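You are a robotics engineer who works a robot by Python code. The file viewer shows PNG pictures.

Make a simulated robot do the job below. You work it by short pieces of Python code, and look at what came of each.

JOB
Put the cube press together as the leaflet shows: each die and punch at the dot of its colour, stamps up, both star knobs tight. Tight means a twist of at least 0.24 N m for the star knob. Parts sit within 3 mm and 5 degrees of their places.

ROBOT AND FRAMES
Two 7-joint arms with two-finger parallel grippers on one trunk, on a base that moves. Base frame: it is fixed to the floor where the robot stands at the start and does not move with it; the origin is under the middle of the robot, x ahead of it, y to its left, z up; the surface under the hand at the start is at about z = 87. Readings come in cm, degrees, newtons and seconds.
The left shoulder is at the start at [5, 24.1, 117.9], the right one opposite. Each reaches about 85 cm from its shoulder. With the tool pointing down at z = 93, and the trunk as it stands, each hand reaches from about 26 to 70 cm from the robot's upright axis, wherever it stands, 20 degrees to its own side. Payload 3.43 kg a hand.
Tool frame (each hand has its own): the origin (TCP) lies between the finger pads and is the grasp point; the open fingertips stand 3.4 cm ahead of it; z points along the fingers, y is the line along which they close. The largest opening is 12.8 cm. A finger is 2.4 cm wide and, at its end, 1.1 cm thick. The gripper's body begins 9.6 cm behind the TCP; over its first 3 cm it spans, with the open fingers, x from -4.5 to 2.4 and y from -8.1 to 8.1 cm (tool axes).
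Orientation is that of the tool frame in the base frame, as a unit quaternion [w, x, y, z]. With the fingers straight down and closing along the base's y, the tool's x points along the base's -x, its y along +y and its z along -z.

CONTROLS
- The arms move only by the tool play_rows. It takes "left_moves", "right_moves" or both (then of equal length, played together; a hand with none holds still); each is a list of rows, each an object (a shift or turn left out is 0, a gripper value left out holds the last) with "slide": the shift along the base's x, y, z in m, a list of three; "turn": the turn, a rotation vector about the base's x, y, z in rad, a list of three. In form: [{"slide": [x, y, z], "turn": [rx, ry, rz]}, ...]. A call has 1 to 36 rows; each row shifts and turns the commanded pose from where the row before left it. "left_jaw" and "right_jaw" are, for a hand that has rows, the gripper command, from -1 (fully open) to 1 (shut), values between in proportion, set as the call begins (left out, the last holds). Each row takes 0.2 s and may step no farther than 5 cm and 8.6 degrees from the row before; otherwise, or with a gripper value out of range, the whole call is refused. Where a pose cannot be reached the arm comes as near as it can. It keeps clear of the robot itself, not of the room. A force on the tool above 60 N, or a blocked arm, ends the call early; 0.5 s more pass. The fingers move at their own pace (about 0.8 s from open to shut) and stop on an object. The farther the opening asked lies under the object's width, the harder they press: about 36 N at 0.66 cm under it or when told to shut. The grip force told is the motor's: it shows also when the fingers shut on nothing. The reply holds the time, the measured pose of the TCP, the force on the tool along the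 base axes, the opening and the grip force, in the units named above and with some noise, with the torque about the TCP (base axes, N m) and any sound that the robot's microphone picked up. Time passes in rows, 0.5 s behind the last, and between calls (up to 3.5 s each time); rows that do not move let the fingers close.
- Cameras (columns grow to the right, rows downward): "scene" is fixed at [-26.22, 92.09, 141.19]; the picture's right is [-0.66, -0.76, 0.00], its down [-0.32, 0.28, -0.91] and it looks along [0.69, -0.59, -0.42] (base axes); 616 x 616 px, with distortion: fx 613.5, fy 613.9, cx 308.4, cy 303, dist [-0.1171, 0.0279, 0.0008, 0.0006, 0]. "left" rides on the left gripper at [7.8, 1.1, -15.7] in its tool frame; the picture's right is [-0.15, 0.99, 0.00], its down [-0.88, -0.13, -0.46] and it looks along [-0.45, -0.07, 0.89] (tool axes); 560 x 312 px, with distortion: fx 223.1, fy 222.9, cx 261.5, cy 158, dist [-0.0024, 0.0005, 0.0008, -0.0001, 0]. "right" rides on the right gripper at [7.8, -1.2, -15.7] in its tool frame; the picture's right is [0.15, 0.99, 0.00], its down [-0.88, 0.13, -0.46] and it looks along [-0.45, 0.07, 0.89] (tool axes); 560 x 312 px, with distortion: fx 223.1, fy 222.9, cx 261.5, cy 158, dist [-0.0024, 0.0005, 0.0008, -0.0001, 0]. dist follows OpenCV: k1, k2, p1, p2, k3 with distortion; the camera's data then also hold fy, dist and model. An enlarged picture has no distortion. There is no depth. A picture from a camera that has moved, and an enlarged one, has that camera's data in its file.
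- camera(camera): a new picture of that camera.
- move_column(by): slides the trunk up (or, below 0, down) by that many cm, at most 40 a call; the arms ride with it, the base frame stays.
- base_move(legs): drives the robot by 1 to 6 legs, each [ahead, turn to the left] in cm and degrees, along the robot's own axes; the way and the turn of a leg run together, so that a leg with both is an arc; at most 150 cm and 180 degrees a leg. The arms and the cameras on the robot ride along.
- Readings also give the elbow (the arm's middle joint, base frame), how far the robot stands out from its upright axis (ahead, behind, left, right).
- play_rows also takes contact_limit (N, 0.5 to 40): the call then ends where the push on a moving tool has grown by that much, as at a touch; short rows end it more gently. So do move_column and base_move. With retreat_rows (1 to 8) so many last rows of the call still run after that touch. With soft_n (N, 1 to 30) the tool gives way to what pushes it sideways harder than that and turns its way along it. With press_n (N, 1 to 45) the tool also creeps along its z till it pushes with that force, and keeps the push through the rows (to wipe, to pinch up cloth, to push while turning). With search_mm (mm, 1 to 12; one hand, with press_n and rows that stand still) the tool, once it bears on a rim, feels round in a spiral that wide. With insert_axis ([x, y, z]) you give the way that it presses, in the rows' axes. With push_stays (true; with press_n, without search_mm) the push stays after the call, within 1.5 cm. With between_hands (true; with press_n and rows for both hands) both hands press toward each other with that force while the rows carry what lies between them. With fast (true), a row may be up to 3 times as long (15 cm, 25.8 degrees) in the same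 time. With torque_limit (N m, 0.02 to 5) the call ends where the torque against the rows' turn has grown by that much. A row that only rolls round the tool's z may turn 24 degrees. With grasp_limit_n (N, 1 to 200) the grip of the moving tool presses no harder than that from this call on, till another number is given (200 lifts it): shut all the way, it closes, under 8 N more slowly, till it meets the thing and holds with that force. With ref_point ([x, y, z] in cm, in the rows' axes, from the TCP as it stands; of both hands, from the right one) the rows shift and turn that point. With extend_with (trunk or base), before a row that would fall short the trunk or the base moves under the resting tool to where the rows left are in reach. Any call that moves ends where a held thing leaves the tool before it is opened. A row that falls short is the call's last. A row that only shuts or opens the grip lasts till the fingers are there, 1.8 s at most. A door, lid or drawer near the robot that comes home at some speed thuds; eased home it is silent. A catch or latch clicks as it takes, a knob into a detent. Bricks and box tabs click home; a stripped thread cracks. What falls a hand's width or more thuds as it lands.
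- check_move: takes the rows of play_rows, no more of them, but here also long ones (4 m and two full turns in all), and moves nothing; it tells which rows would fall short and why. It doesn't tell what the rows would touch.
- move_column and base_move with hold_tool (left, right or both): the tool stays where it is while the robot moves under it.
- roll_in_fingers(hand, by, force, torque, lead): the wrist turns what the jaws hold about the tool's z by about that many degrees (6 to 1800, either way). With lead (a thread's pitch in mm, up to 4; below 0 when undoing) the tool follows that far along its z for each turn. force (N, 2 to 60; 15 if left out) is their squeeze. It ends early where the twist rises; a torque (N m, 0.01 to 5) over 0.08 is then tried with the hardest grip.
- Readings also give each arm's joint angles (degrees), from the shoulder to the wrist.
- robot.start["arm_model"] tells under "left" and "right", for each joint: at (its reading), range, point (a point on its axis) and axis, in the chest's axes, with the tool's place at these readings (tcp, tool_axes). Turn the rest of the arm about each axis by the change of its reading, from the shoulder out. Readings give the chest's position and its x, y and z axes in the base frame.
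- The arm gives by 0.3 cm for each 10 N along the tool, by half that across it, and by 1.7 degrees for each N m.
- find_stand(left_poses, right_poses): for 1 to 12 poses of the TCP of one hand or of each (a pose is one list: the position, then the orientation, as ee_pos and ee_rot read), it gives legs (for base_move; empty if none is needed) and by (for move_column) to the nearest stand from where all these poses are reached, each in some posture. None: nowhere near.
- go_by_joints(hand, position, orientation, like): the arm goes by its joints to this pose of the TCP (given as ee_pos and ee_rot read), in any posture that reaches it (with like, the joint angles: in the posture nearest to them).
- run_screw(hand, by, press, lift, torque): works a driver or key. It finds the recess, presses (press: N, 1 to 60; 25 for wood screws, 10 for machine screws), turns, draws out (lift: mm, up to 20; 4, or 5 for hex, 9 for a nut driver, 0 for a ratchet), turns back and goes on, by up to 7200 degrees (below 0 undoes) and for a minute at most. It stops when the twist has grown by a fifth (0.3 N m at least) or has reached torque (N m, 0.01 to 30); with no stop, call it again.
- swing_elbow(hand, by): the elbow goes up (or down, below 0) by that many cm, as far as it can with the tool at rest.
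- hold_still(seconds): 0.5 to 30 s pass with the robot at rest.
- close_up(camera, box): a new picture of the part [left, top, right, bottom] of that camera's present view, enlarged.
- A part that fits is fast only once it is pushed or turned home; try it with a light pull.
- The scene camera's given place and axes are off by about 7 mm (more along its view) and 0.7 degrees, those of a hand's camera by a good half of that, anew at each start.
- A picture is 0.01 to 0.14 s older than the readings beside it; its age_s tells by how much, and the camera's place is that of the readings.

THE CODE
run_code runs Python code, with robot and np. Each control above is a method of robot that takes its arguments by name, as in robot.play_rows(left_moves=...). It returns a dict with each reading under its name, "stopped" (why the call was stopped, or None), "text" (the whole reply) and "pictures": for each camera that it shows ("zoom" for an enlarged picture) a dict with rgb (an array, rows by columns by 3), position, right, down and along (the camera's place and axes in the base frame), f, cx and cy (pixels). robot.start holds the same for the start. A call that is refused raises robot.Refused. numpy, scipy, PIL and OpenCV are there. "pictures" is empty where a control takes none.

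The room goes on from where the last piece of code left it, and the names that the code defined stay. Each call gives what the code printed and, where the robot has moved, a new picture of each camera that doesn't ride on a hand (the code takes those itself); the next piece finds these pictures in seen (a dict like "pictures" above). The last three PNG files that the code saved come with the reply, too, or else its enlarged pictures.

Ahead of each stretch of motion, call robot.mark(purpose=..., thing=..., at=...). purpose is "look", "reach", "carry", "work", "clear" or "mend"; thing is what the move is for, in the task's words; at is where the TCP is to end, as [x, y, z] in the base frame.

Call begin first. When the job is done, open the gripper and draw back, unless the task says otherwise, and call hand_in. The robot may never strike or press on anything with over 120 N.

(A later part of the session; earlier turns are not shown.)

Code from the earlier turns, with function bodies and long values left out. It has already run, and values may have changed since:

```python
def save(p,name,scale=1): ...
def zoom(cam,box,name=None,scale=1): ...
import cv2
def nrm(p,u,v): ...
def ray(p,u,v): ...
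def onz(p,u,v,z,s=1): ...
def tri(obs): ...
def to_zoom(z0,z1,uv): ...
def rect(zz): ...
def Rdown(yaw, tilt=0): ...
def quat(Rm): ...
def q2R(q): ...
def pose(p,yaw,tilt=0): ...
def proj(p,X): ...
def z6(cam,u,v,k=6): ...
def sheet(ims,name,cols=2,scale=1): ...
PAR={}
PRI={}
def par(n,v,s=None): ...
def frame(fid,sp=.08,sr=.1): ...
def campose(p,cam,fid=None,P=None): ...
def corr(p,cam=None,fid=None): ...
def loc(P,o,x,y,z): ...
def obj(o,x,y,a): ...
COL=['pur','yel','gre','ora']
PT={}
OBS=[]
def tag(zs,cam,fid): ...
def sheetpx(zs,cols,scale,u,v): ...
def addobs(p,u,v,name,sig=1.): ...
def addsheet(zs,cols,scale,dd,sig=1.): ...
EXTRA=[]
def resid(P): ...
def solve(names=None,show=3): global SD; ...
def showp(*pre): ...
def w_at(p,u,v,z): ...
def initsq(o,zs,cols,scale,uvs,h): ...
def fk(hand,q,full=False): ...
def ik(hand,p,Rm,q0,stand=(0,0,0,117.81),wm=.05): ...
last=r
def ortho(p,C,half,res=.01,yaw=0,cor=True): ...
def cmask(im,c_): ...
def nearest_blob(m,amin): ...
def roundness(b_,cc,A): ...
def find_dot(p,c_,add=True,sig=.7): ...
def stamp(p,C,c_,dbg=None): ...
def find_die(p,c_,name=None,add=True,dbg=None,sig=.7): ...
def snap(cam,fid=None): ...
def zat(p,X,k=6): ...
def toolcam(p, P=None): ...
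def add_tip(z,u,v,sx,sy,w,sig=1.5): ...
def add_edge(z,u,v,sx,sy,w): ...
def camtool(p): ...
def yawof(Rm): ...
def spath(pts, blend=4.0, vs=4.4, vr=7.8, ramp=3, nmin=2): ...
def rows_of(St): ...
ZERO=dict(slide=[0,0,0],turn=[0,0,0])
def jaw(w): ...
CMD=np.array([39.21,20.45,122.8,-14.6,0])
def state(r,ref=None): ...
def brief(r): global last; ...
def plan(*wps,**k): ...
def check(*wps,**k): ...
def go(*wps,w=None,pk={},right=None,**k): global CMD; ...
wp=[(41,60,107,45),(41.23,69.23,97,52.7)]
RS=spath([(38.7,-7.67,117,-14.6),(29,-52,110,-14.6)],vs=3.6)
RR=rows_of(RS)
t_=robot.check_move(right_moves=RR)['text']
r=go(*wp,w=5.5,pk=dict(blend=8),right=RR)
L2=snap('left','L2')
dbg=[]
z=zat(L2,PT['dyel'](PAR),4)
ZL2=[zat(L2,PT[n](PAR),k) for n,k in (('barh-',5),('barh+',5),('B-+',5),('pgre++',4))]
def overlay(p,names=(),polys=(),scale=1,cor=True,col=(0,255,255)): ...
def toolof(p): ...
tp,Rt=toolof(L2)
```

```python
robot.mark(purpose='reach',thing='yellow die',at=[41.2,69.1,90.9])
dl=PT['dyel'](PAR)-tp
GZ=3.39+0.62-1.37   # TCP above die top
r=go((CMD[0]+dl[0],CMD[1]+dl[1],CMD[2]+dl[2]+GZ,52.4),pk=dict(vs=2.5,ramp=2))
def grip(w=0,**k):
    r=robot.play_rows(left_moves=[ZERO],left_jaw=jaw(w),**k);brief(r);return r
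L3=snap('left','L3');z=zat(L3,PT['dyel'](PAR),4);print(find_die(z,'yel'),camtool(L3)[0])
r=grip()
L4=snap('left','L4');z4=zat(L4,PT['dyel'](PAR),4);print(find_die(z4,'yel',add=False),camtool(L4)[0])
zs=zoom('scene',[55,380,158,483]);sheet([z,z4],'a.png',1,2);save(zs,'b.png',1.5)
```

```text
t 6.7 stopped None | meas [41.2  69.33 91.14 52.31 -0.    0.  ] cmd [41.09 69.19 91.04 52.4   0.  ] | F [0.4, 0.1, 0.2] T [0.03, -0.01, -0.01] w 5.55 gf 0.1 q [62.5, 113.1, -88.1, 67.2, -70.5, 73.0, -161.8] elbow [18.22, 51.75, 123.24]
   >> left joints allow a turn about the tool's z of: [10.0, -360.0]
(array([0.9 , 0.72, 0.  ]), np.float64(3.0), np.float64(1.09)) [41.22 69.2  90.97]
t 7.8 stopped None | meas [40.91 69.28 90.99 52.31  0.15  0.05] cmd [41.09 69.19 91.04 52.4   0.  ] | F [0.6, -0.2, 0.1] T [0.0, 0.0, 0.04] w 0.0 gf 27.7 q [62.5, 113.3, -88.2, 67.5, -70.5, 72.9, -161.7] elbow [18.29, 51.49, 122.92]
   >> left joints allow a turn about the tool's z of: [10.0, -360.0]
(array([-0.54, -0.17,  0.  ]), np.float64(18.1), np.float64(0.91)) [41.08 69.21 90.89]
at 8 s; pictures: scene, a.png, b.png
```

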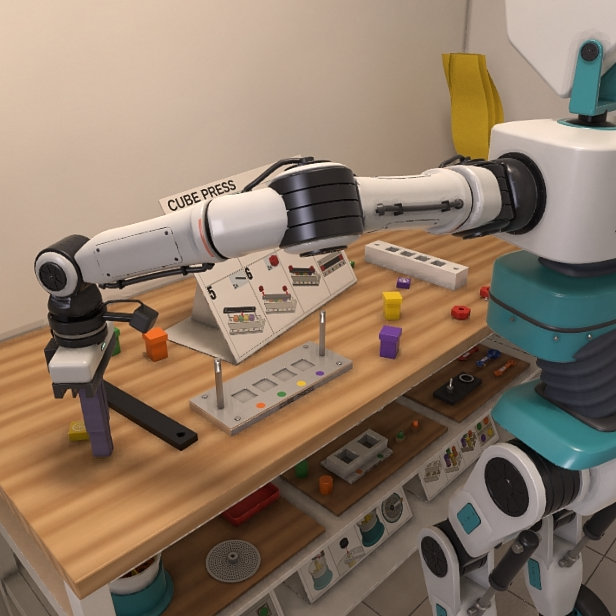

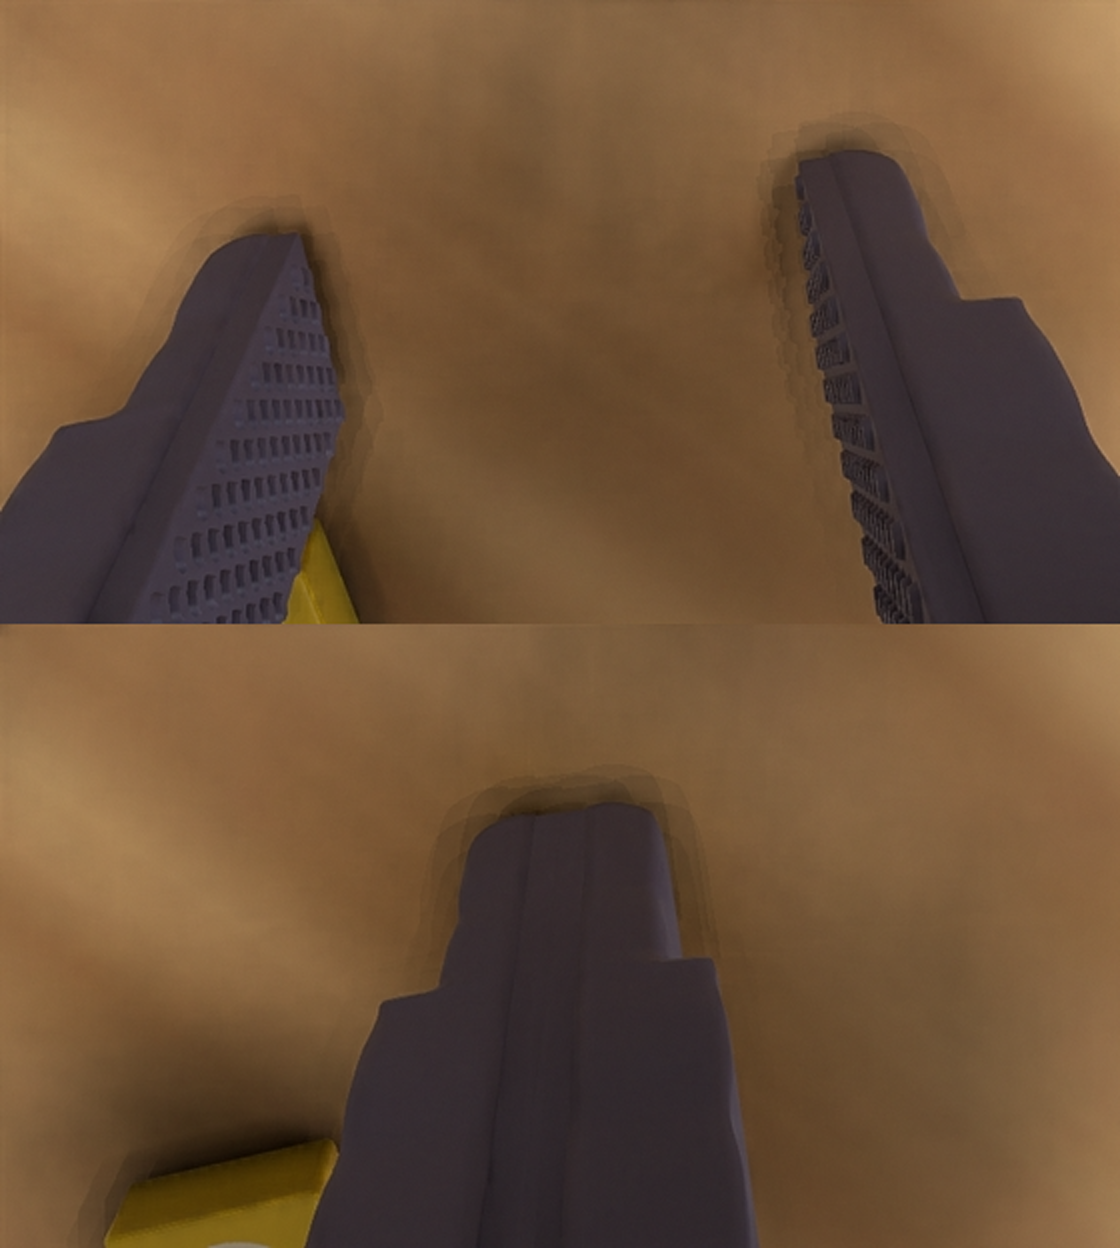

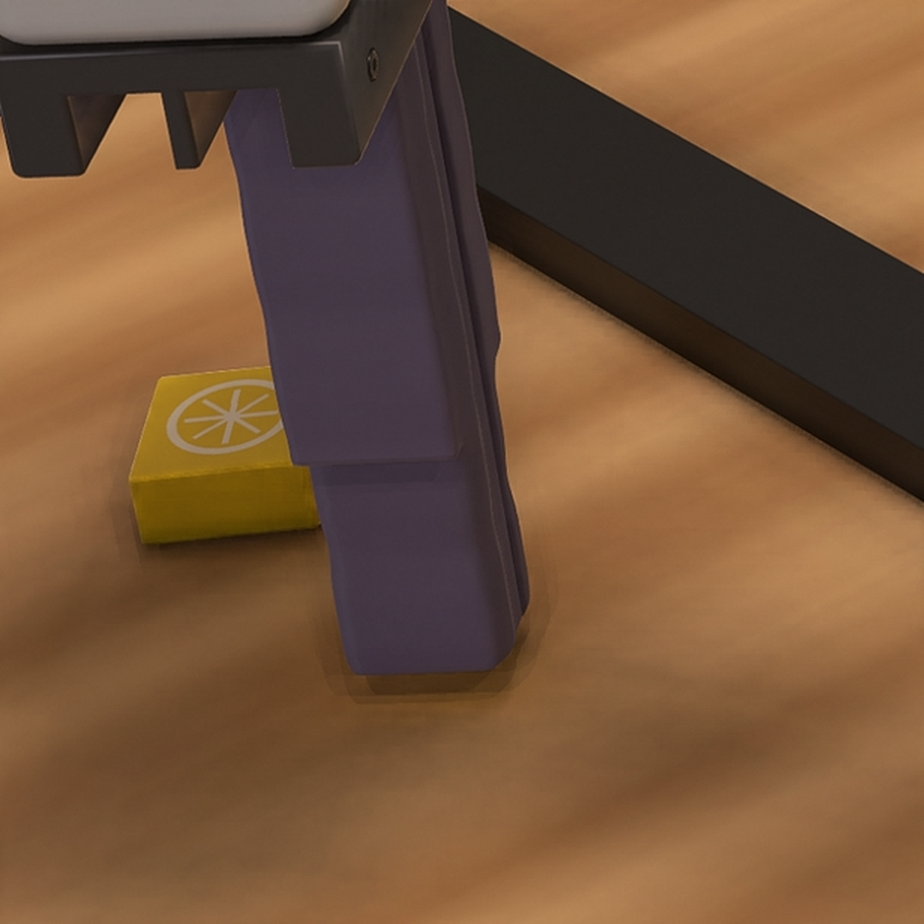

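```python
bad=OBS.pop();print(bad['name'],bad['p']['fid'])
# keep the old die's sightings under another name
def retire(o,old):
    obj(old,PAR[o+'_x'],PAR[o+'_y'],PAR[o+'_a'])
    for n in [n for n in PT if n.startswith(o) or n.startswith(o[0]+'b'+o[1:])]:
        PT[old+'|'+n]=lambda P,n=n: PT[n]({**P,o+'_x':P[old+'_x'],o+'_y':P[old+'_y'],o+'_a':P[old+'_a']})
        for ob in OBS:
            if ob['name']==n: ob['name']=old+'|'+n
retire('dyel','old1')
tag([zs],'scene',None)
W=w_at(zs,235/1.5,416/1.5,PAR['zt']+PAR['die_h']);print(W)
PAR['dyel_x'],PAR['dyel_y']=W[:2]
dbg=[];z=zat(L4,W,4);print(find_die(zs,'yel',add=False,dbg=dbg),find_die(z,'yel',add=False,dbg=dbg));sheet(dbg,'a.png',2)
save(L4,'L.png',2);save(L3,'b.png',2)
print(last['text'])
```

```text
dyel L3
[47.64 69.74 88.27]
(array([0.06, 0.06, 0.  ]), np.float64(13.8), np.float64(0.93)) (array([-0.03, -0.07,  0.  ]), np.float64(13.8), np.float64(0.91))
time_s: 7.8
left_ee_pos: [40.91, 69.28, 90.99]
left_ee_rot: [0.001, -0.441, 0.898, 0.001]
left_force: [0.6, -0.2, 0.1]
left_mean force: [0.1, -0.16, -0.01]
left_wrist_torque: [0.0, 0.0, 0.04]
left_gripper_width: 0.0
left_grasp_force: 27.7
left_joint angles: [62.5, 113.3, -88.2, 67.5, -70.5, 72.9, -161.7]
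left_elbow: [18.29, 51.49, 122.92]
right_ee_pos: [29.03, -51.94, 110.15]
right_ee_rot: [0.0, 0.127, 0.992, 0.001]
right_force: [-0.6, -1.2, 0.0]
right_mean force: [-0.2, -0.15, -0.03]
right_wrist_torque: [0.02, 0.01, -0.01]
right_gripper_width: 12.8
right_grasp_force: 0.1
right_joint angles: [139.4, 87.1, -110.1, 112.2, -75.7, 115.9, -152.0]
right_elbow: [2.56, -56.23, 120.32]
left joints allow a turn about the tool's z of: [10.0, -360.0]
trunk travel left (down, up): [-35.2, 4.9]
robot x, y, heading: [8.85, -0.99, -14.7]
stands out: [37.0, 28.0, 81.1, 60.9]
chest position: [8.84, -1.25, 117.95]
chest axes: [[0.9678, -0.2517, 0.0], [0.2517, 0.9678, 0.0], [0.0, 0.0, 1.0]]
at 8 s; pictures: a.png, L.png, b.png
```

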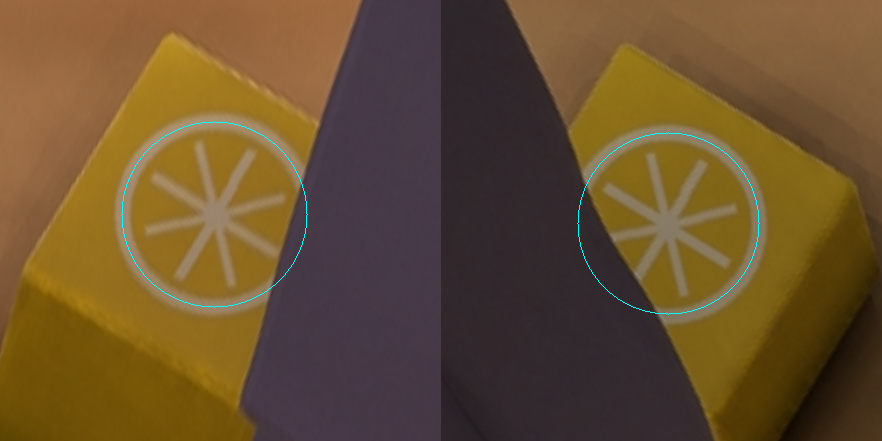

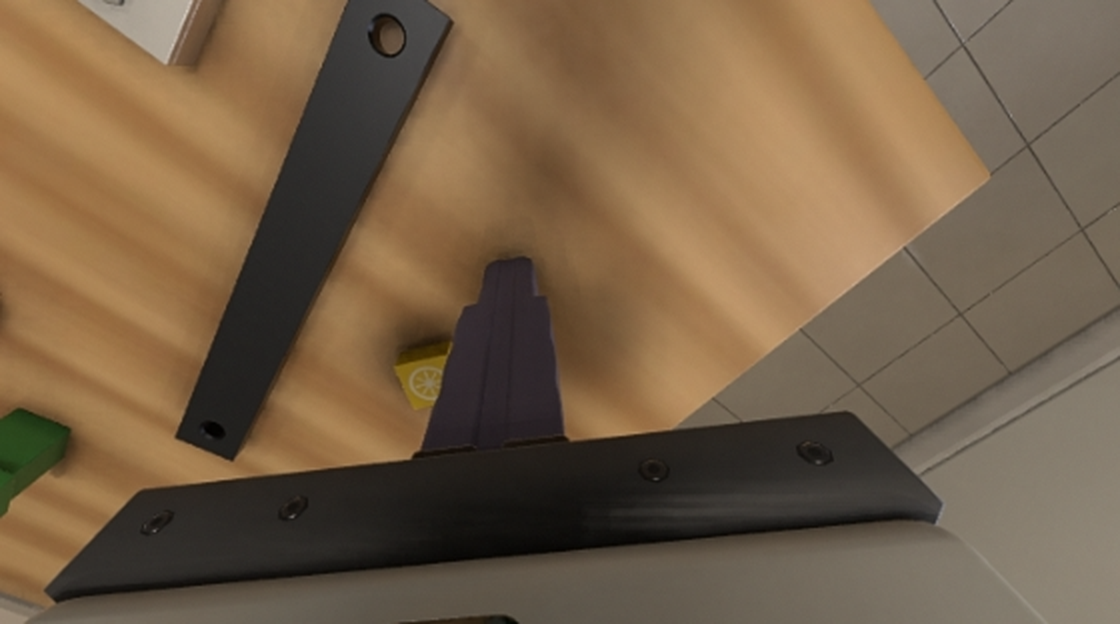

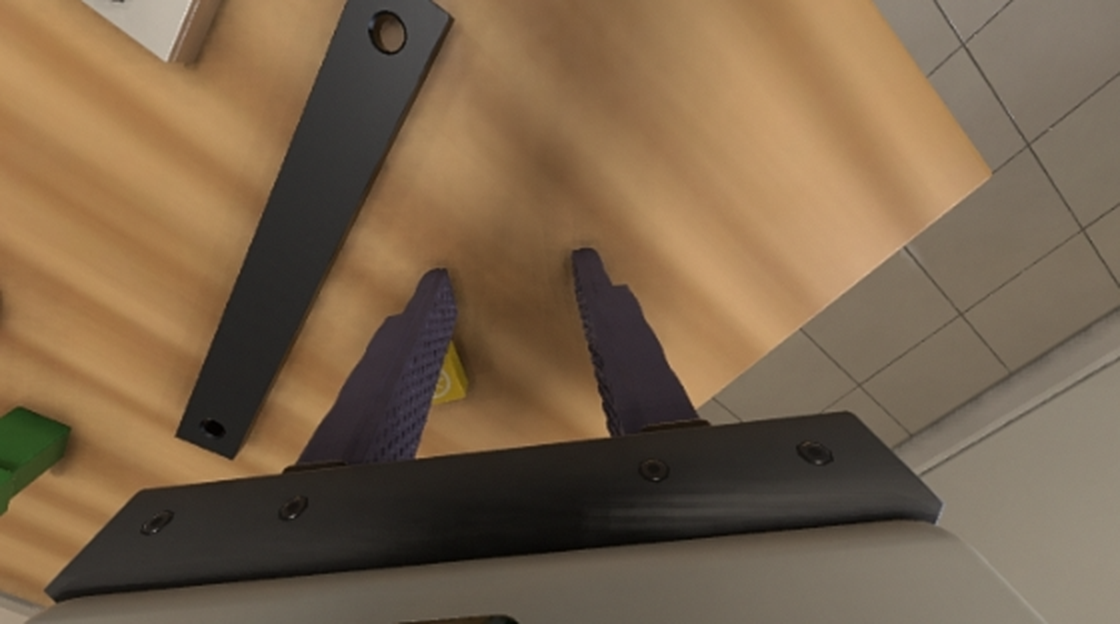

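```python
find_die(zs,'yel');find_die(z,'yel');PAR['dyel_a']=-31.2
for f_ in ('L3','L4'): frame(f_,.12,.1)
ZL4=[zat(L4,PT[n](PAR),k) for n,k in (('barh-',4),)]
addobs(L4,(386+.5)/2-.5,(35+.5)/2-.5,'barh-',.4);addobs(L4,(211+.5)/2-.5,(430+.5)/2-.5,'barh+',.4)
solve(['dyel_x','dyel_y']+[f'L4_{a}{k}' for a in 'tr' for k in 'xyz'],show=3.5)
tp,Rt=toolof(L4);dl=PT['dyel'](PAR)-tp;print(PT['dyel'](PAR),tp,dl)
def frame(fid,sp=.12,sr=.1):
    for k in 'xyz': par(f'{fid}_t{k}',0,sp); par(f'{fid}_r{k}',0,sr)
T=CMD[:3]+dl;T[2]=90.95
robot.mark(purpose='mend',thing='yellow die',at=T.tolist())
r=go((CMD[0]+.3,CMD[1],94.2,53),(T[0],T[1],94.2,58.8),(T[0],T[1],T[2],58.8),w=5.5,pk=dict(vs=1.7,ramp=2,blend=1.6))
L5=snap('left','L5');z=zat(L5,PT['dyel'](PAR),4);dbg=[];o_=find_die(z,'yel',add=False,dbg=dbg);tp,Rt=toolof(L5)
rel=Rt.T@(PT['dyel'](PAR)+o_[0]-tp);print(o_,'die in tool',rel)
save(z,'a.png',2)
if np.linalg.norm(rel[:2])<.35 and abs(o_[2]-.93)<.03: r=grip()
```

```text
rms 0.7349324094967488
   scene None pk_ora++ [-3.22 -3.26]
[47.68 69.81 88.27] [41.05 69.31 91.02] [ 6.63  0.5  -2.75]
t 9.8 stopped None | meas [47.62 69.89 90.9  58.98  0.1  -0.06] cmd [47.71 69.69 90.95 58.8   0.  ] | F [0.3, 0.0, -0.4] T [0.01, 0.01, -0.03] w 5.5 gf 0.0 q [57.0, 101.1, -78.4, 53.0, -72.3, 77.2, -155.8] elbow [24.58, 51.1, 120.52]
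   >> left joints allow a turn about the tool's z of: [10.0, -330.0]
(array([-0.03, -0.13,  0.  ]), np.float64(13.8), np.float64(0.93)) die in tool [ 0.06 -0.08  2.57]
t 10.6 stopped None | meas [47.61 69.88 90.88 58.98  0.1  -0.06] cmd [47.71 69.69 90.95 58.8   0.  ] | F [-0.1, 0.1, 0.4] T [0.02, -0.02, -0.02] w 2.66 gf 35.7 q [57.0, 101.1, -78.4, 53.1, -72.2, 77.1, -155.8] elbow [24.58, 51.1, 120.52]
   >> left joints allow a turn about the tool's z of: [10.0, -330.0]
at 11 s; pictures: scene, a.png
```

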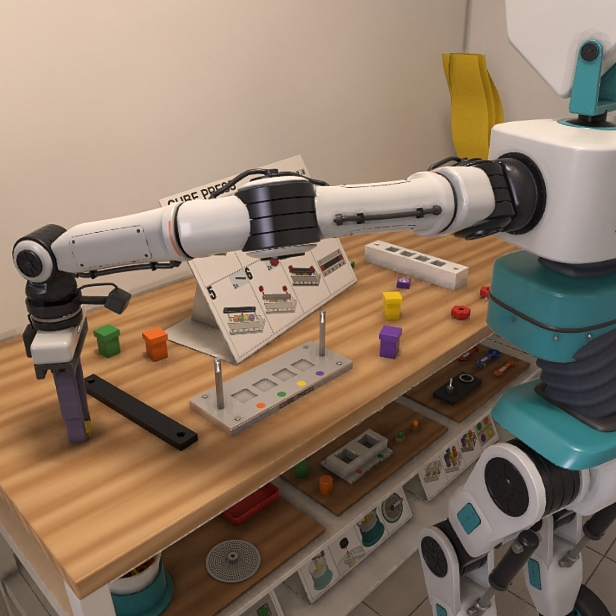

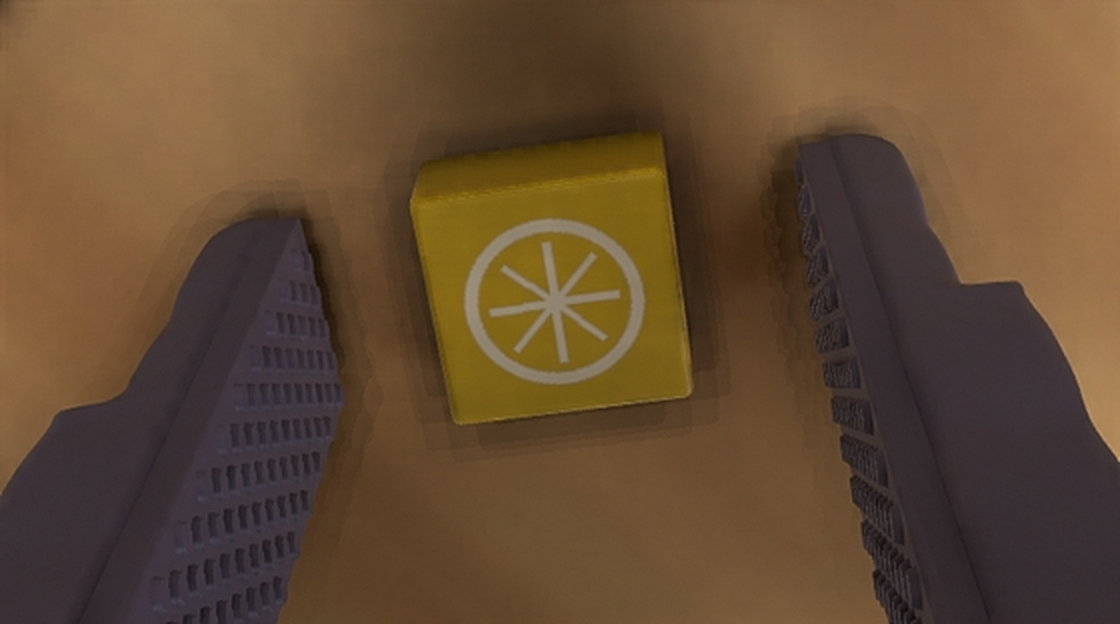

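```python
L6=snap('left','L6');zh=zat(L6,PT['dyel'](PAR),5);print(find_die(zh,'yel',add=False),camtool(L6)[0])
PK=PT['pk_yel'](PAR);print(PK)
robot.mark(purpose='carry',thing='yellow die',at=[PK[0],PK[1],92.0])
wp=[(47.7,69.7,102.5,62),(PK[0]+.5,PK[1]+2,102.5,94),(PK[0],PK[1],94.6,94)]
check(*wp,blend=7)
def go(*wps,w=None,pk={},right=None,settle=0,**k):
    global CMD
    St,rw=plan(*wps,**pk);rw=rw+[ZERO]*settle;assert len(rw)<=36,len(rw)
    if w is not None: k['left_jaw']=jaw(w)
    r=robot.play_rows(left_moves=rw,**k);CMD=St[-1].copy();brief(r);return r
r=go(*wp,pk=dict(blend=7),settle=1)
L7=snap('left','L7');save(L7,'L.png',2);print(camtool(L7)[0],yawof(camtool(L7)[1]))
z7=[zat(L7,PK,4),zat(L7,PT['pk_pur'](PAR),4),zat(L7,PT['dot_pur'](PAR),4),zat(L7,PT['pk_ora'](PAR),4)]
sheet([overlay(z,[n for n in PT if n[:3] in('pk_','dot','pos')],scale=1.6) for z in z7],'a.png',2)
```

```text
(array([-0.08, -0.11,  0.  ]), np.float64(14.6), np.float64(0.93)) [47.61 69.76 90.8 ]
[39.3  38.92 88.34]
13 rows: every row is in reach
t 13.6 stopped None | meas [39.18 38.82 94.63 94.13  0.24 -0.09] cmd [39.3  38.92 94.6  94.    0.  ] | F [-0.9, -0.1, 0.4] T [0.02, 0.01, 0.0] w 2.66 gf 36.3 q [62.8, 125.5, -74.2, 136.3, -84.3, 74.1, -59.0] elbow [12.49, 49.89, 126.55]
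   >> left joints allow a turn about the tool's z of: [110.0, -230.0]
[39.25 38.82 94.69] 94.08372788522415
at 14 s; pictures: scene, L.png, a.png
```

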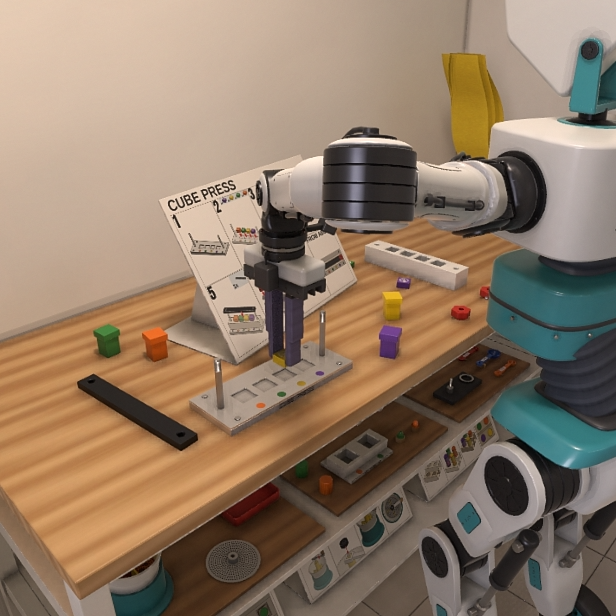

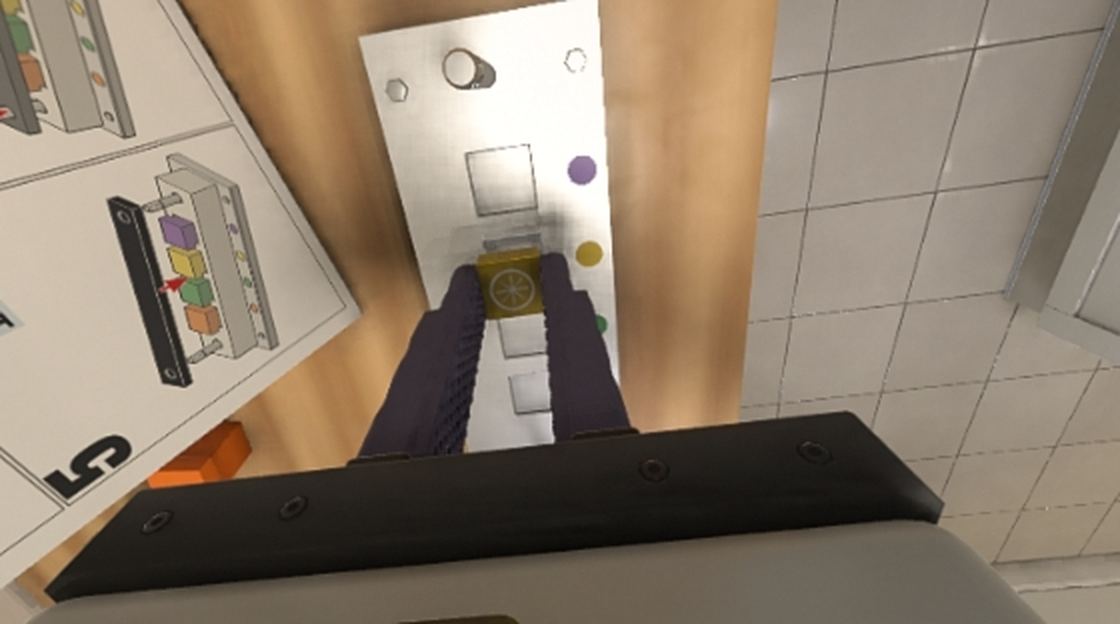

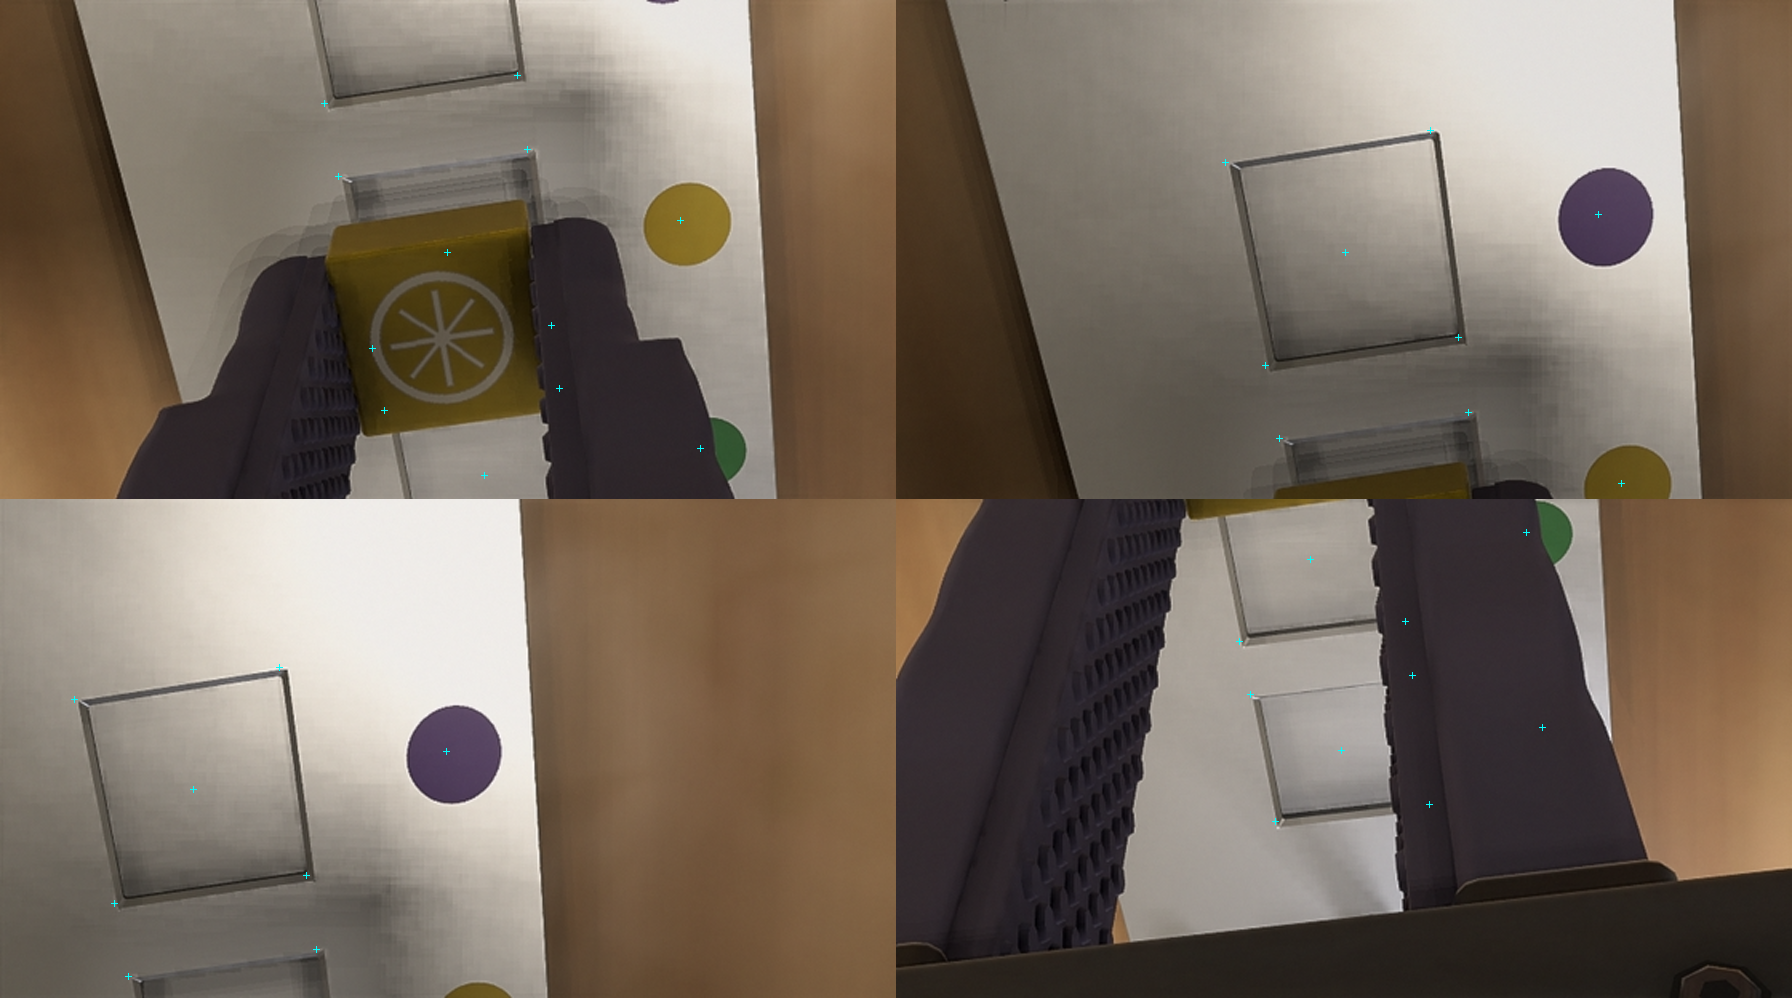

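```python
addsheet(z7,2,1.6,[('pk_pur+-',(1229,163)),('pk_pur--',(1439,131)),('pk_pur-+',(1466,344)),('pk_pur++',(1270,371)),('pk_yel+-',(341,177)),('pk_yel--',(536,150)),('pk_ora+-',(1253,696)),('pk_ora++',(1279,828)),('pk_gre++',(1244,646))])
print(find_dot(z7[0],'yel'),find_dot(z7[1],'pur'))
z7b=[zat(L7,PT['post-'](PAR),5),zat(L7,PT['B--'](PAR),5)]
solve(show=3.5);showp('left','zt','pl','pitch','post','pock','dot','L7')
def held_die(p,c_,zt_=2.57,k=6,dbg=None):
    tp,Rt=toolof(p);C=tp+Rt@np.array([0,0,zt_]);z=zat(p,C,k);W,ang,r0=stamp(z,C,c_,dbg);return W,ang,r0,Rt.T@(W-tp),z
dbg=[];W,ang,r0,rel,zh=held_die(L7,'yel',dbg=dbg);print('held',W,ang,r0,rel,'pocket',PT['pk_yel'](PAR),PAR['pl_a'],'tool',toolof(L7)[0],yawof(toolof(L7)[1]),toolof(L7)[1][:,2]*57.3)
sheet([overlay(z,[n for n in PT if n[:3] in('pk_','dot','pos') or n[0]=='B' or n[:2]=='pl'],scale=1.6) for z in z7b+[zh,z7[1]]],'a.png',2)
zs=z6('scene',283,365);save(zs,'b.png',1.5)
```

```text
(array([-0.1 ,  0.08,  0.  ]), np.float64(0.6884095556408134)) (array([-0.1 ,  0.07,  0.  ]), np.float64(0.6586898286468494))
rms 0.7531586827125429
   scene None pk_ora++ [-4.07 -3.37]
left_tx=0.58(0.03), left_rx=-0.02(0.09), left_ty=-0.21(0.05), left_ry=-0.23(0.08), left_tz=0.08(0.13), left_rz=-0.03(0.08)
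zt=86.95(0.17)
pl_x=39.12(0.07), pl_y=41.00(0.06), pl_a=3.94(0.09), pl_h=1.43(0.02), pl_l=12.97(0.03), pl_w=4.97(0.01)
pitch=4.20(0.01)
post_y=10.80(0.03), post_h=9.66(0.03)
pock=1.52(0.01)
dot_x=-3.79(0.01)
L7_tx=0.06(0.07), L7_rx=-0.02(0.09), L7_ty=-0.03(0.07), L7_ry=-0.02(0.10), L7_tz=-0.08(0.07), L7_rz=0.02(0.07)
held [39.33 38.74 92.03] 4.709749366103538 0.93 [ 0.04 -0.02  2.57] pocket [39.27 38.9  88.38] 3.9449317739743317 tool [39.31 38.78 94.6 ] 94.10462131287778 [  0.18   0.08 -57.3 ]
at 14 s; pictures: a.png, b.png
```

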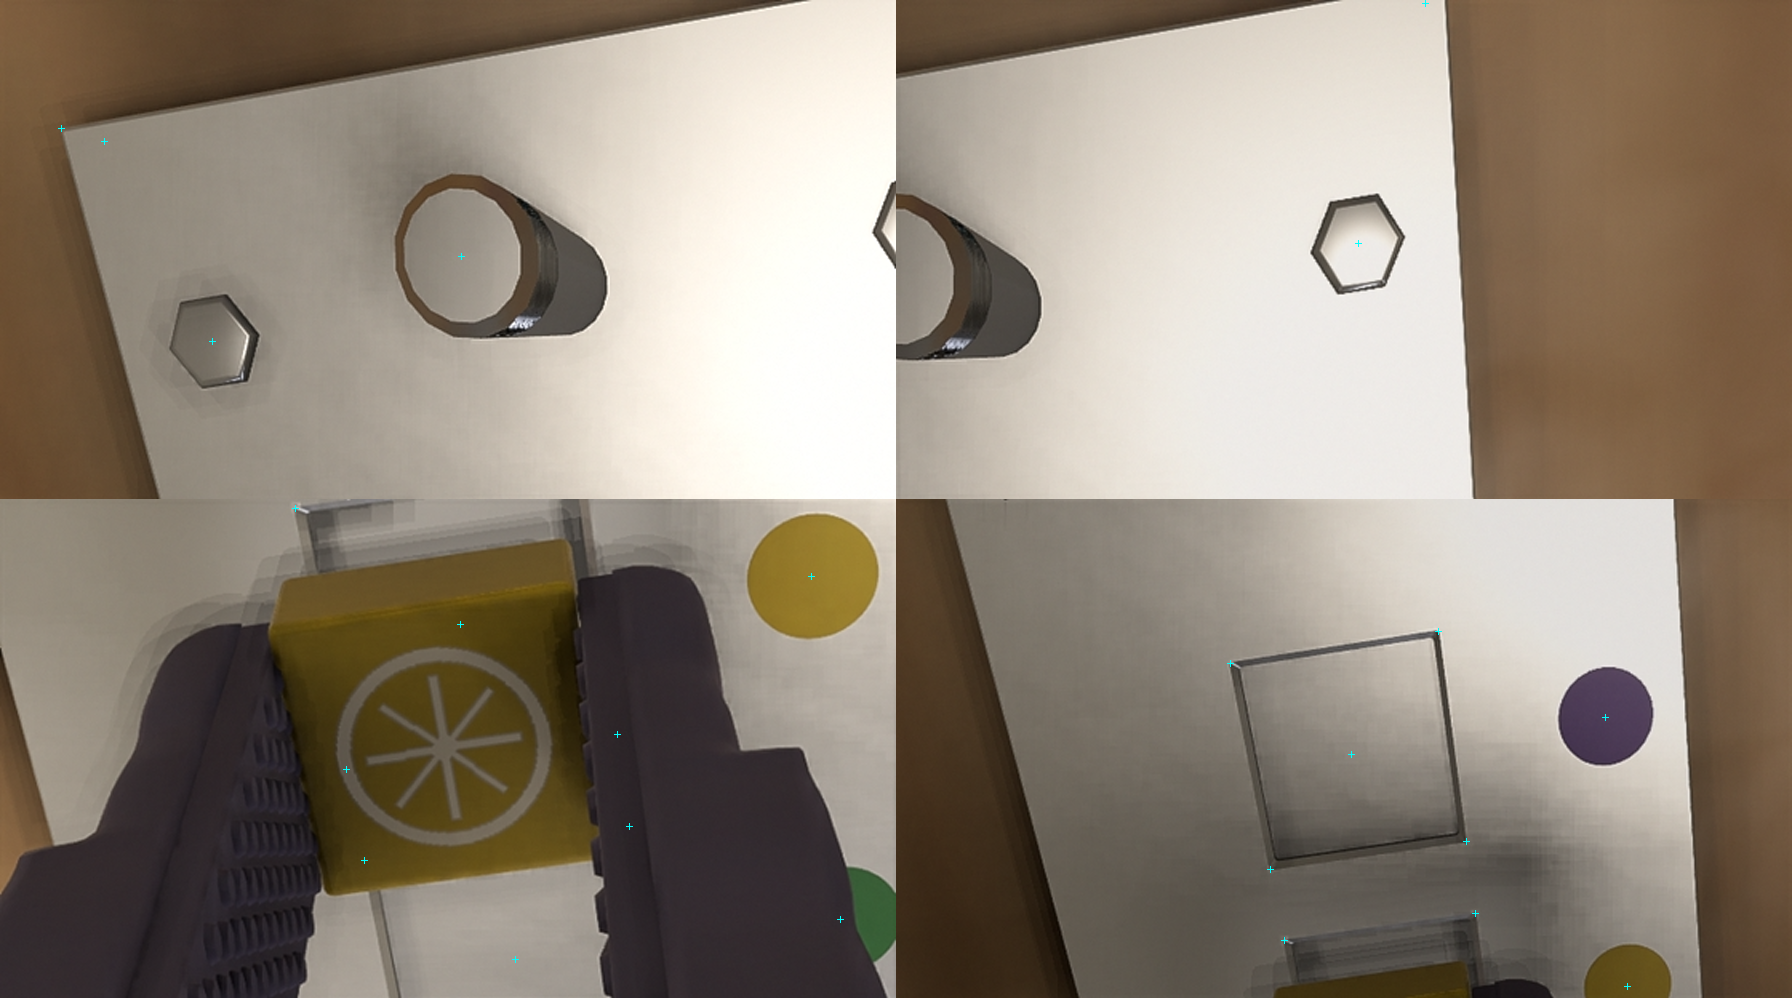

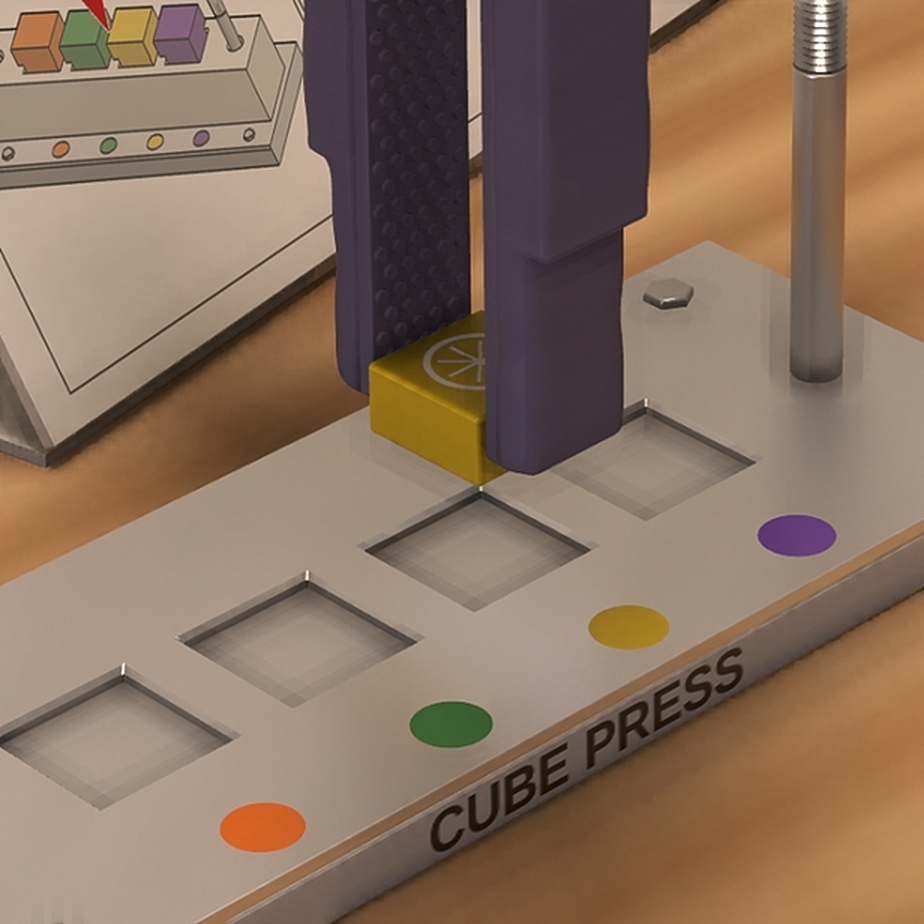

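```python
addsheet(z7b,2,1.6,[('post-',(462,256)),('B+-',(211,341)),('B--',(1358,242))],1.5)
def lower(dx,dy,dyaw,steps,nlat=2,limit=5,**k):
    global CMD
    St=[CMD.copy()]
    for i,dz in enumerate(steps):
        s_=St[-1].copy();s_[2]-=dz
        if i<nlat: s_[[0,1,3]]+=np.array([dx,dy,dyaw])/nlat
        St.append(s_)
    r=robot.play_rows(left_moves=rows_of(np.array(St)),contact_limit=limit,**k);CMD=St[-1].copy();brief(r)
    if r['stopped']: CMD[2]=r['left_ee_pos'][2]
    return r
dl=PT['pk_yel'](PAR)-W
r=lower(dl[0],dl[1],PAR['pl_a']-ang,[.5,.5,.5,.4,.3,.2,.15,.1,.1,.1,.1],nlat=3)
L8=snap('left','L8');print(camtool(L8)[0]);z8=zat(L8,PT['pk_yel'](PAR),4);save(z8,'a.png',2)
zs=z6('scene',283,372);save(zs,'b.png',1.5)
```

```text
t 15.8 stopped stopped in row 9 (left hand): the force on the tool changed by as much as was asked; the commanded pose now lies on the row's line, as far along as the tool got | meas [39.3  38.98 92.29 93.32 -0.08 -0.08] cmd [39.23 39.08 91.65 93.24  0.  ] | F [-0.5, -2.9, -0.7] T [-0.13, -0.03, 0.05] w 2.66 gf 35.9 q [61.2, 124.2, -78.8, 135.7, -88.1, 69.4, -59.4] elbow [13.26, 49.99, 125.92]
   >> left joints allow a turn about the tool's z of: [110.0, -230.0] | stopped in row 9 (left hand): the force on the tool changed by as much as was asked; the commanded pose now lies on the row's line, as far along as the tool got
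[39.36 38.92 92.27]
at 16 s; pictures: scene, a.png, b.png
```

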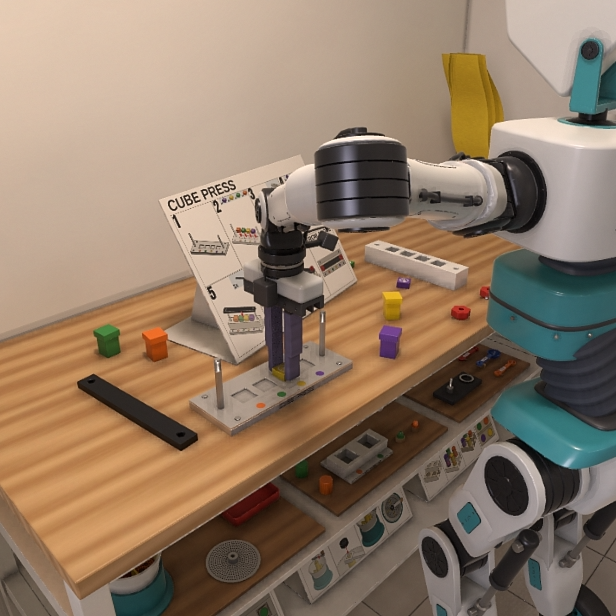

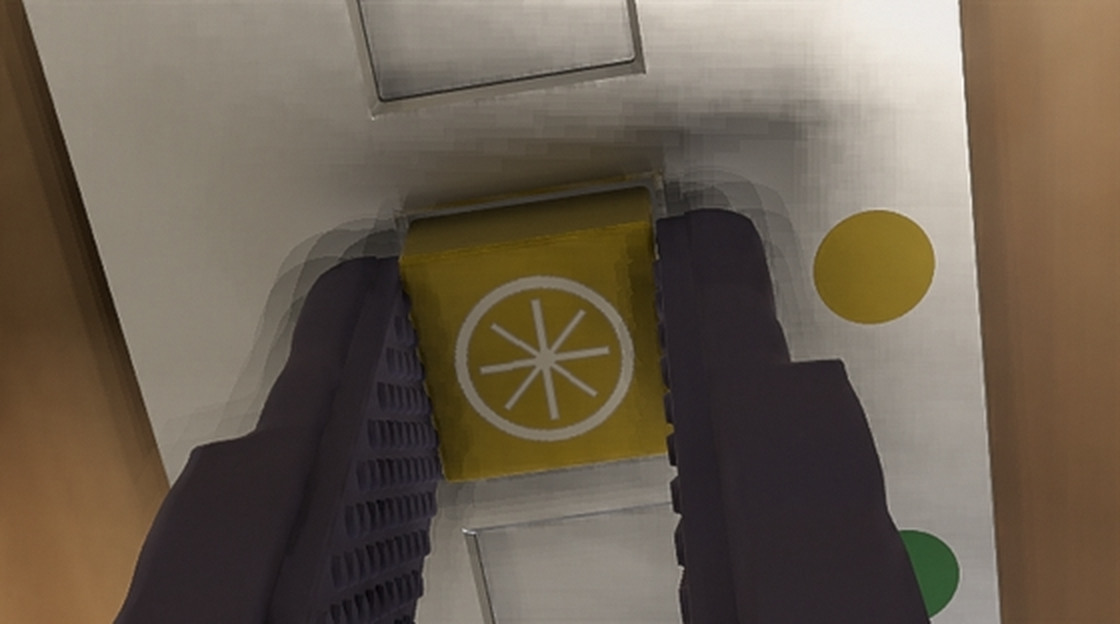

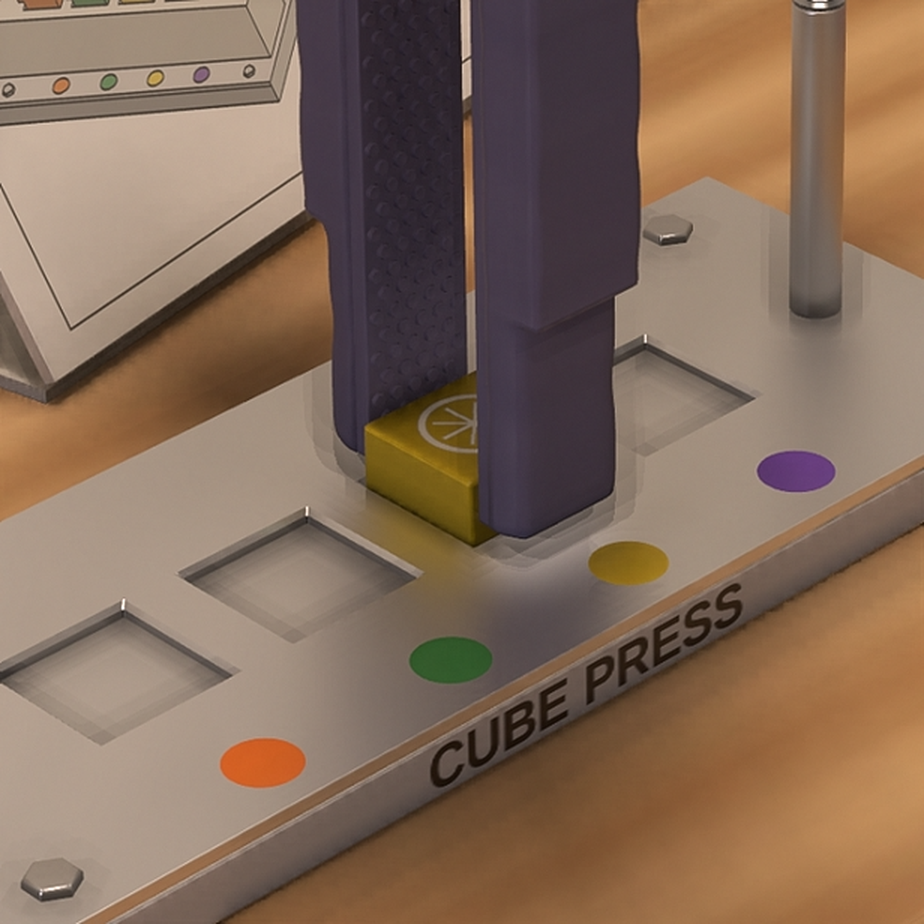

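```python
def fsolve(p):
    global OBS,EXTRA
    keep,ke=OBS,EXTRA;OBS=[o for o in OBS if o['p']['fid']==p['fid']];EXTRA=[]
    try: solve([f"{p['fid']}_{a}{k}" for a in 'tr' for k in 'xyz'],show=3)
    finally: OBS,EXTRA=keep,ke
    showp(p['fid']+'_')
def plate_fix(p,cs=COL):
    for c_ in cs:
        u,v=proj(corr(p),PT['dot_'+c_](PAR))[0]
        if 8<u<552 and 8<v<230:
            o_=find_dot(zat(p,PT['dot_'+c_](PAR),6),c_)
            if o_: print('dot',c_,o_[0],round(o_[1],3))
    fsolve(p)
def inplate(X): 
    a=np.radians(PAR['pl_a']);v=np.array(X,float);return np.array([np.cos(a)*v[0]+np.sin(a)*v[1],-np.sin(a)*v[0]+np.cos(a)*v[1],v[2]])
addsheet([z8],1,2,[('pk_pur++',(372,116)),('pk_pur-+',(646,72)),('pk_gre+-',(463,530))])
plate_fix(L8)
W,ang,r0,rel,zh=held_die(L8,'yel');print('held',W,ang,rel,'off',inplate(W-PT['pk_yel'](PAR)),'tool',toolof(L8)[0])
tag([zs],'scene',None);dbg=[];Ws,a_,r_=stamp(zs,W,'yel',dbg);print('scene',Ws-W,a_,r_)
```

```text
dot pur [ 0.07 -0.04  0.  ] 0.678
dot yel [ 0.07 -0.01  0.  ] 0.697
rms 0.4706305431153255
L8_tx=-0.08(0.03), L8_rx=0.01(0.10), L8_ty=0.05(0.03), L8_ry=0.02(0.10), L8_tz=-0.12(0.05), L8_rz=0.02(0.08)
held [39.3  38.93 89.59] 3.8211160253727985 [ 0.04 -0.02  2.57] off [0.04 0.03 1.2 ] tool [39.28 38.98 92.16]
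scene [0.05 0.01 0.  ] 3.3438187466758524 0.91
at 16 s; pictures: 113_zoom.png, 114_zoom.png, 115_zoom.png
```

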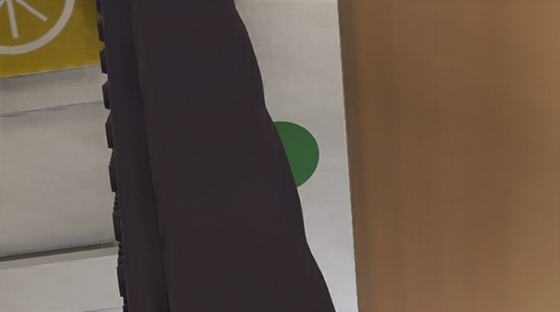

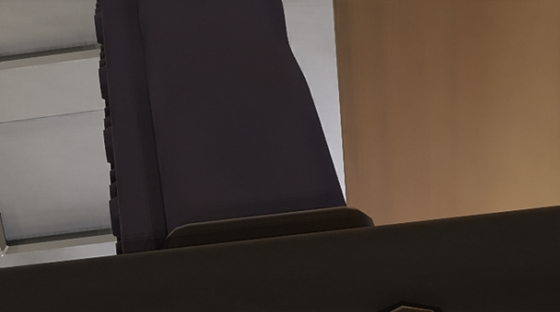

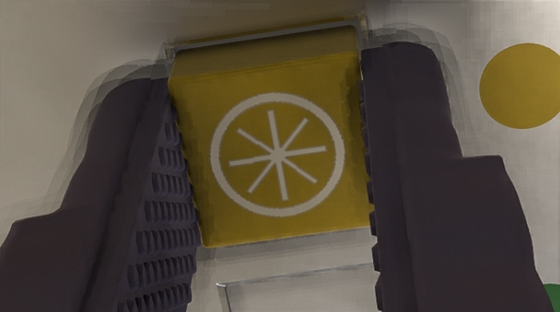

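```python
def go(*wps,w=None,pk={},settle=0,pre=0,**k):
    global CMD
    St,rw=plan(*wps,**pk);rw=[ZERO]*pre+rw+[ZERO]*settle;assert len(rw)<=36,len(rw)
    if w is not None: k['left_jaw']=jaw(w)
    r=robot.play_rows(left_moves=rw,**k);CMD=St[-1].copy();brief(r);return r
CMD[:3]=[39.28,39.02,92.22]
D=PT['dpur'](PAR);print(D,PAR['dpur_a'])
wp=[(CMD[0],CMD[1],102.5,CMD[3]),(D[0]-1,D[1]+4,102.5,120),(D[0],D[1],96.5,123.4)]
check(*wp,blend=[4,7])
robot.mark(purpose='clear',thing='yellow die',at=[CMD[0],CMD[1],102.5])
r=grip(5.2)
robot.mark(purpose='reach',thing='purple die',at=[D[0],D[1],90.9])
r=go(*wp,pk=dict(blend=[4,7]),settle=1)
L9=snap('left','L9');save(L9,'L.png',2)
dbg=[];z=zat(L9,D,4);print(find_die(z,'pur',add=False,dbg=dbg),camtool(L9)[0]);save(z,'a.png',2)
zs=z6('scene',283,372);tag([zs],'scene',None);save(zs,'b.png',1.5)
Ws,a_,r_=stamp(zs,PT['pk_yel'](PAR)+[0,0,1.15],'yel');print('yellow in scene',inplate(Ws-PT['pk_yel'](PAR)),a_)
```

```text
[51.96 -5.04 88.31] 33.57230188660542
15 rows: every row is in reach
t 16.6 stopped None | meas [39.21 39.18 92.23 93.32 -0.08 -0.08] cmd [39.28 39.02 92.22 93.24  0.  ] | F [0.0, 0.0, 0.3] T [-0.02, -0.01, 0.01] w 5.18 gf 0.0 q [61.2, 124.4, -78.9, 135.7, -88.1, 69.4, -59.6] elbow [13.38, 50.18, 126.37]
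   >> left joints allow a turn about the tool's z of: [110.0, -230.0]
t 20.1 stopped None | meas [ 51.84  -4.96  96.57 123.54   0.22  -0.4 ] cmd [ 51.96  -5.04  96.5  123.4    0.  ] | F [-0.1, -0.1, -0.1] T [-0.02, 0.01, -0.01] w 5.18 gf 0.2 q [88.1, 25.6, -84.3, 102.6, -90.7, 95.4, 35.0] elbow [50.5, 24.68, 117.64]
   >> left joints allow a turn about the tool's z of: [200.0, -130.0]
(array([-0.15, -0.11,  0.  ]), np.float64(-11.4), np.float64(0.93)) [51.75 -5.1  96.44]
yellow in scene [-0.   -0.01  1.15] 4.53321191844213
at 20 s; pictures: scene, L.png, a.png, b.png
```

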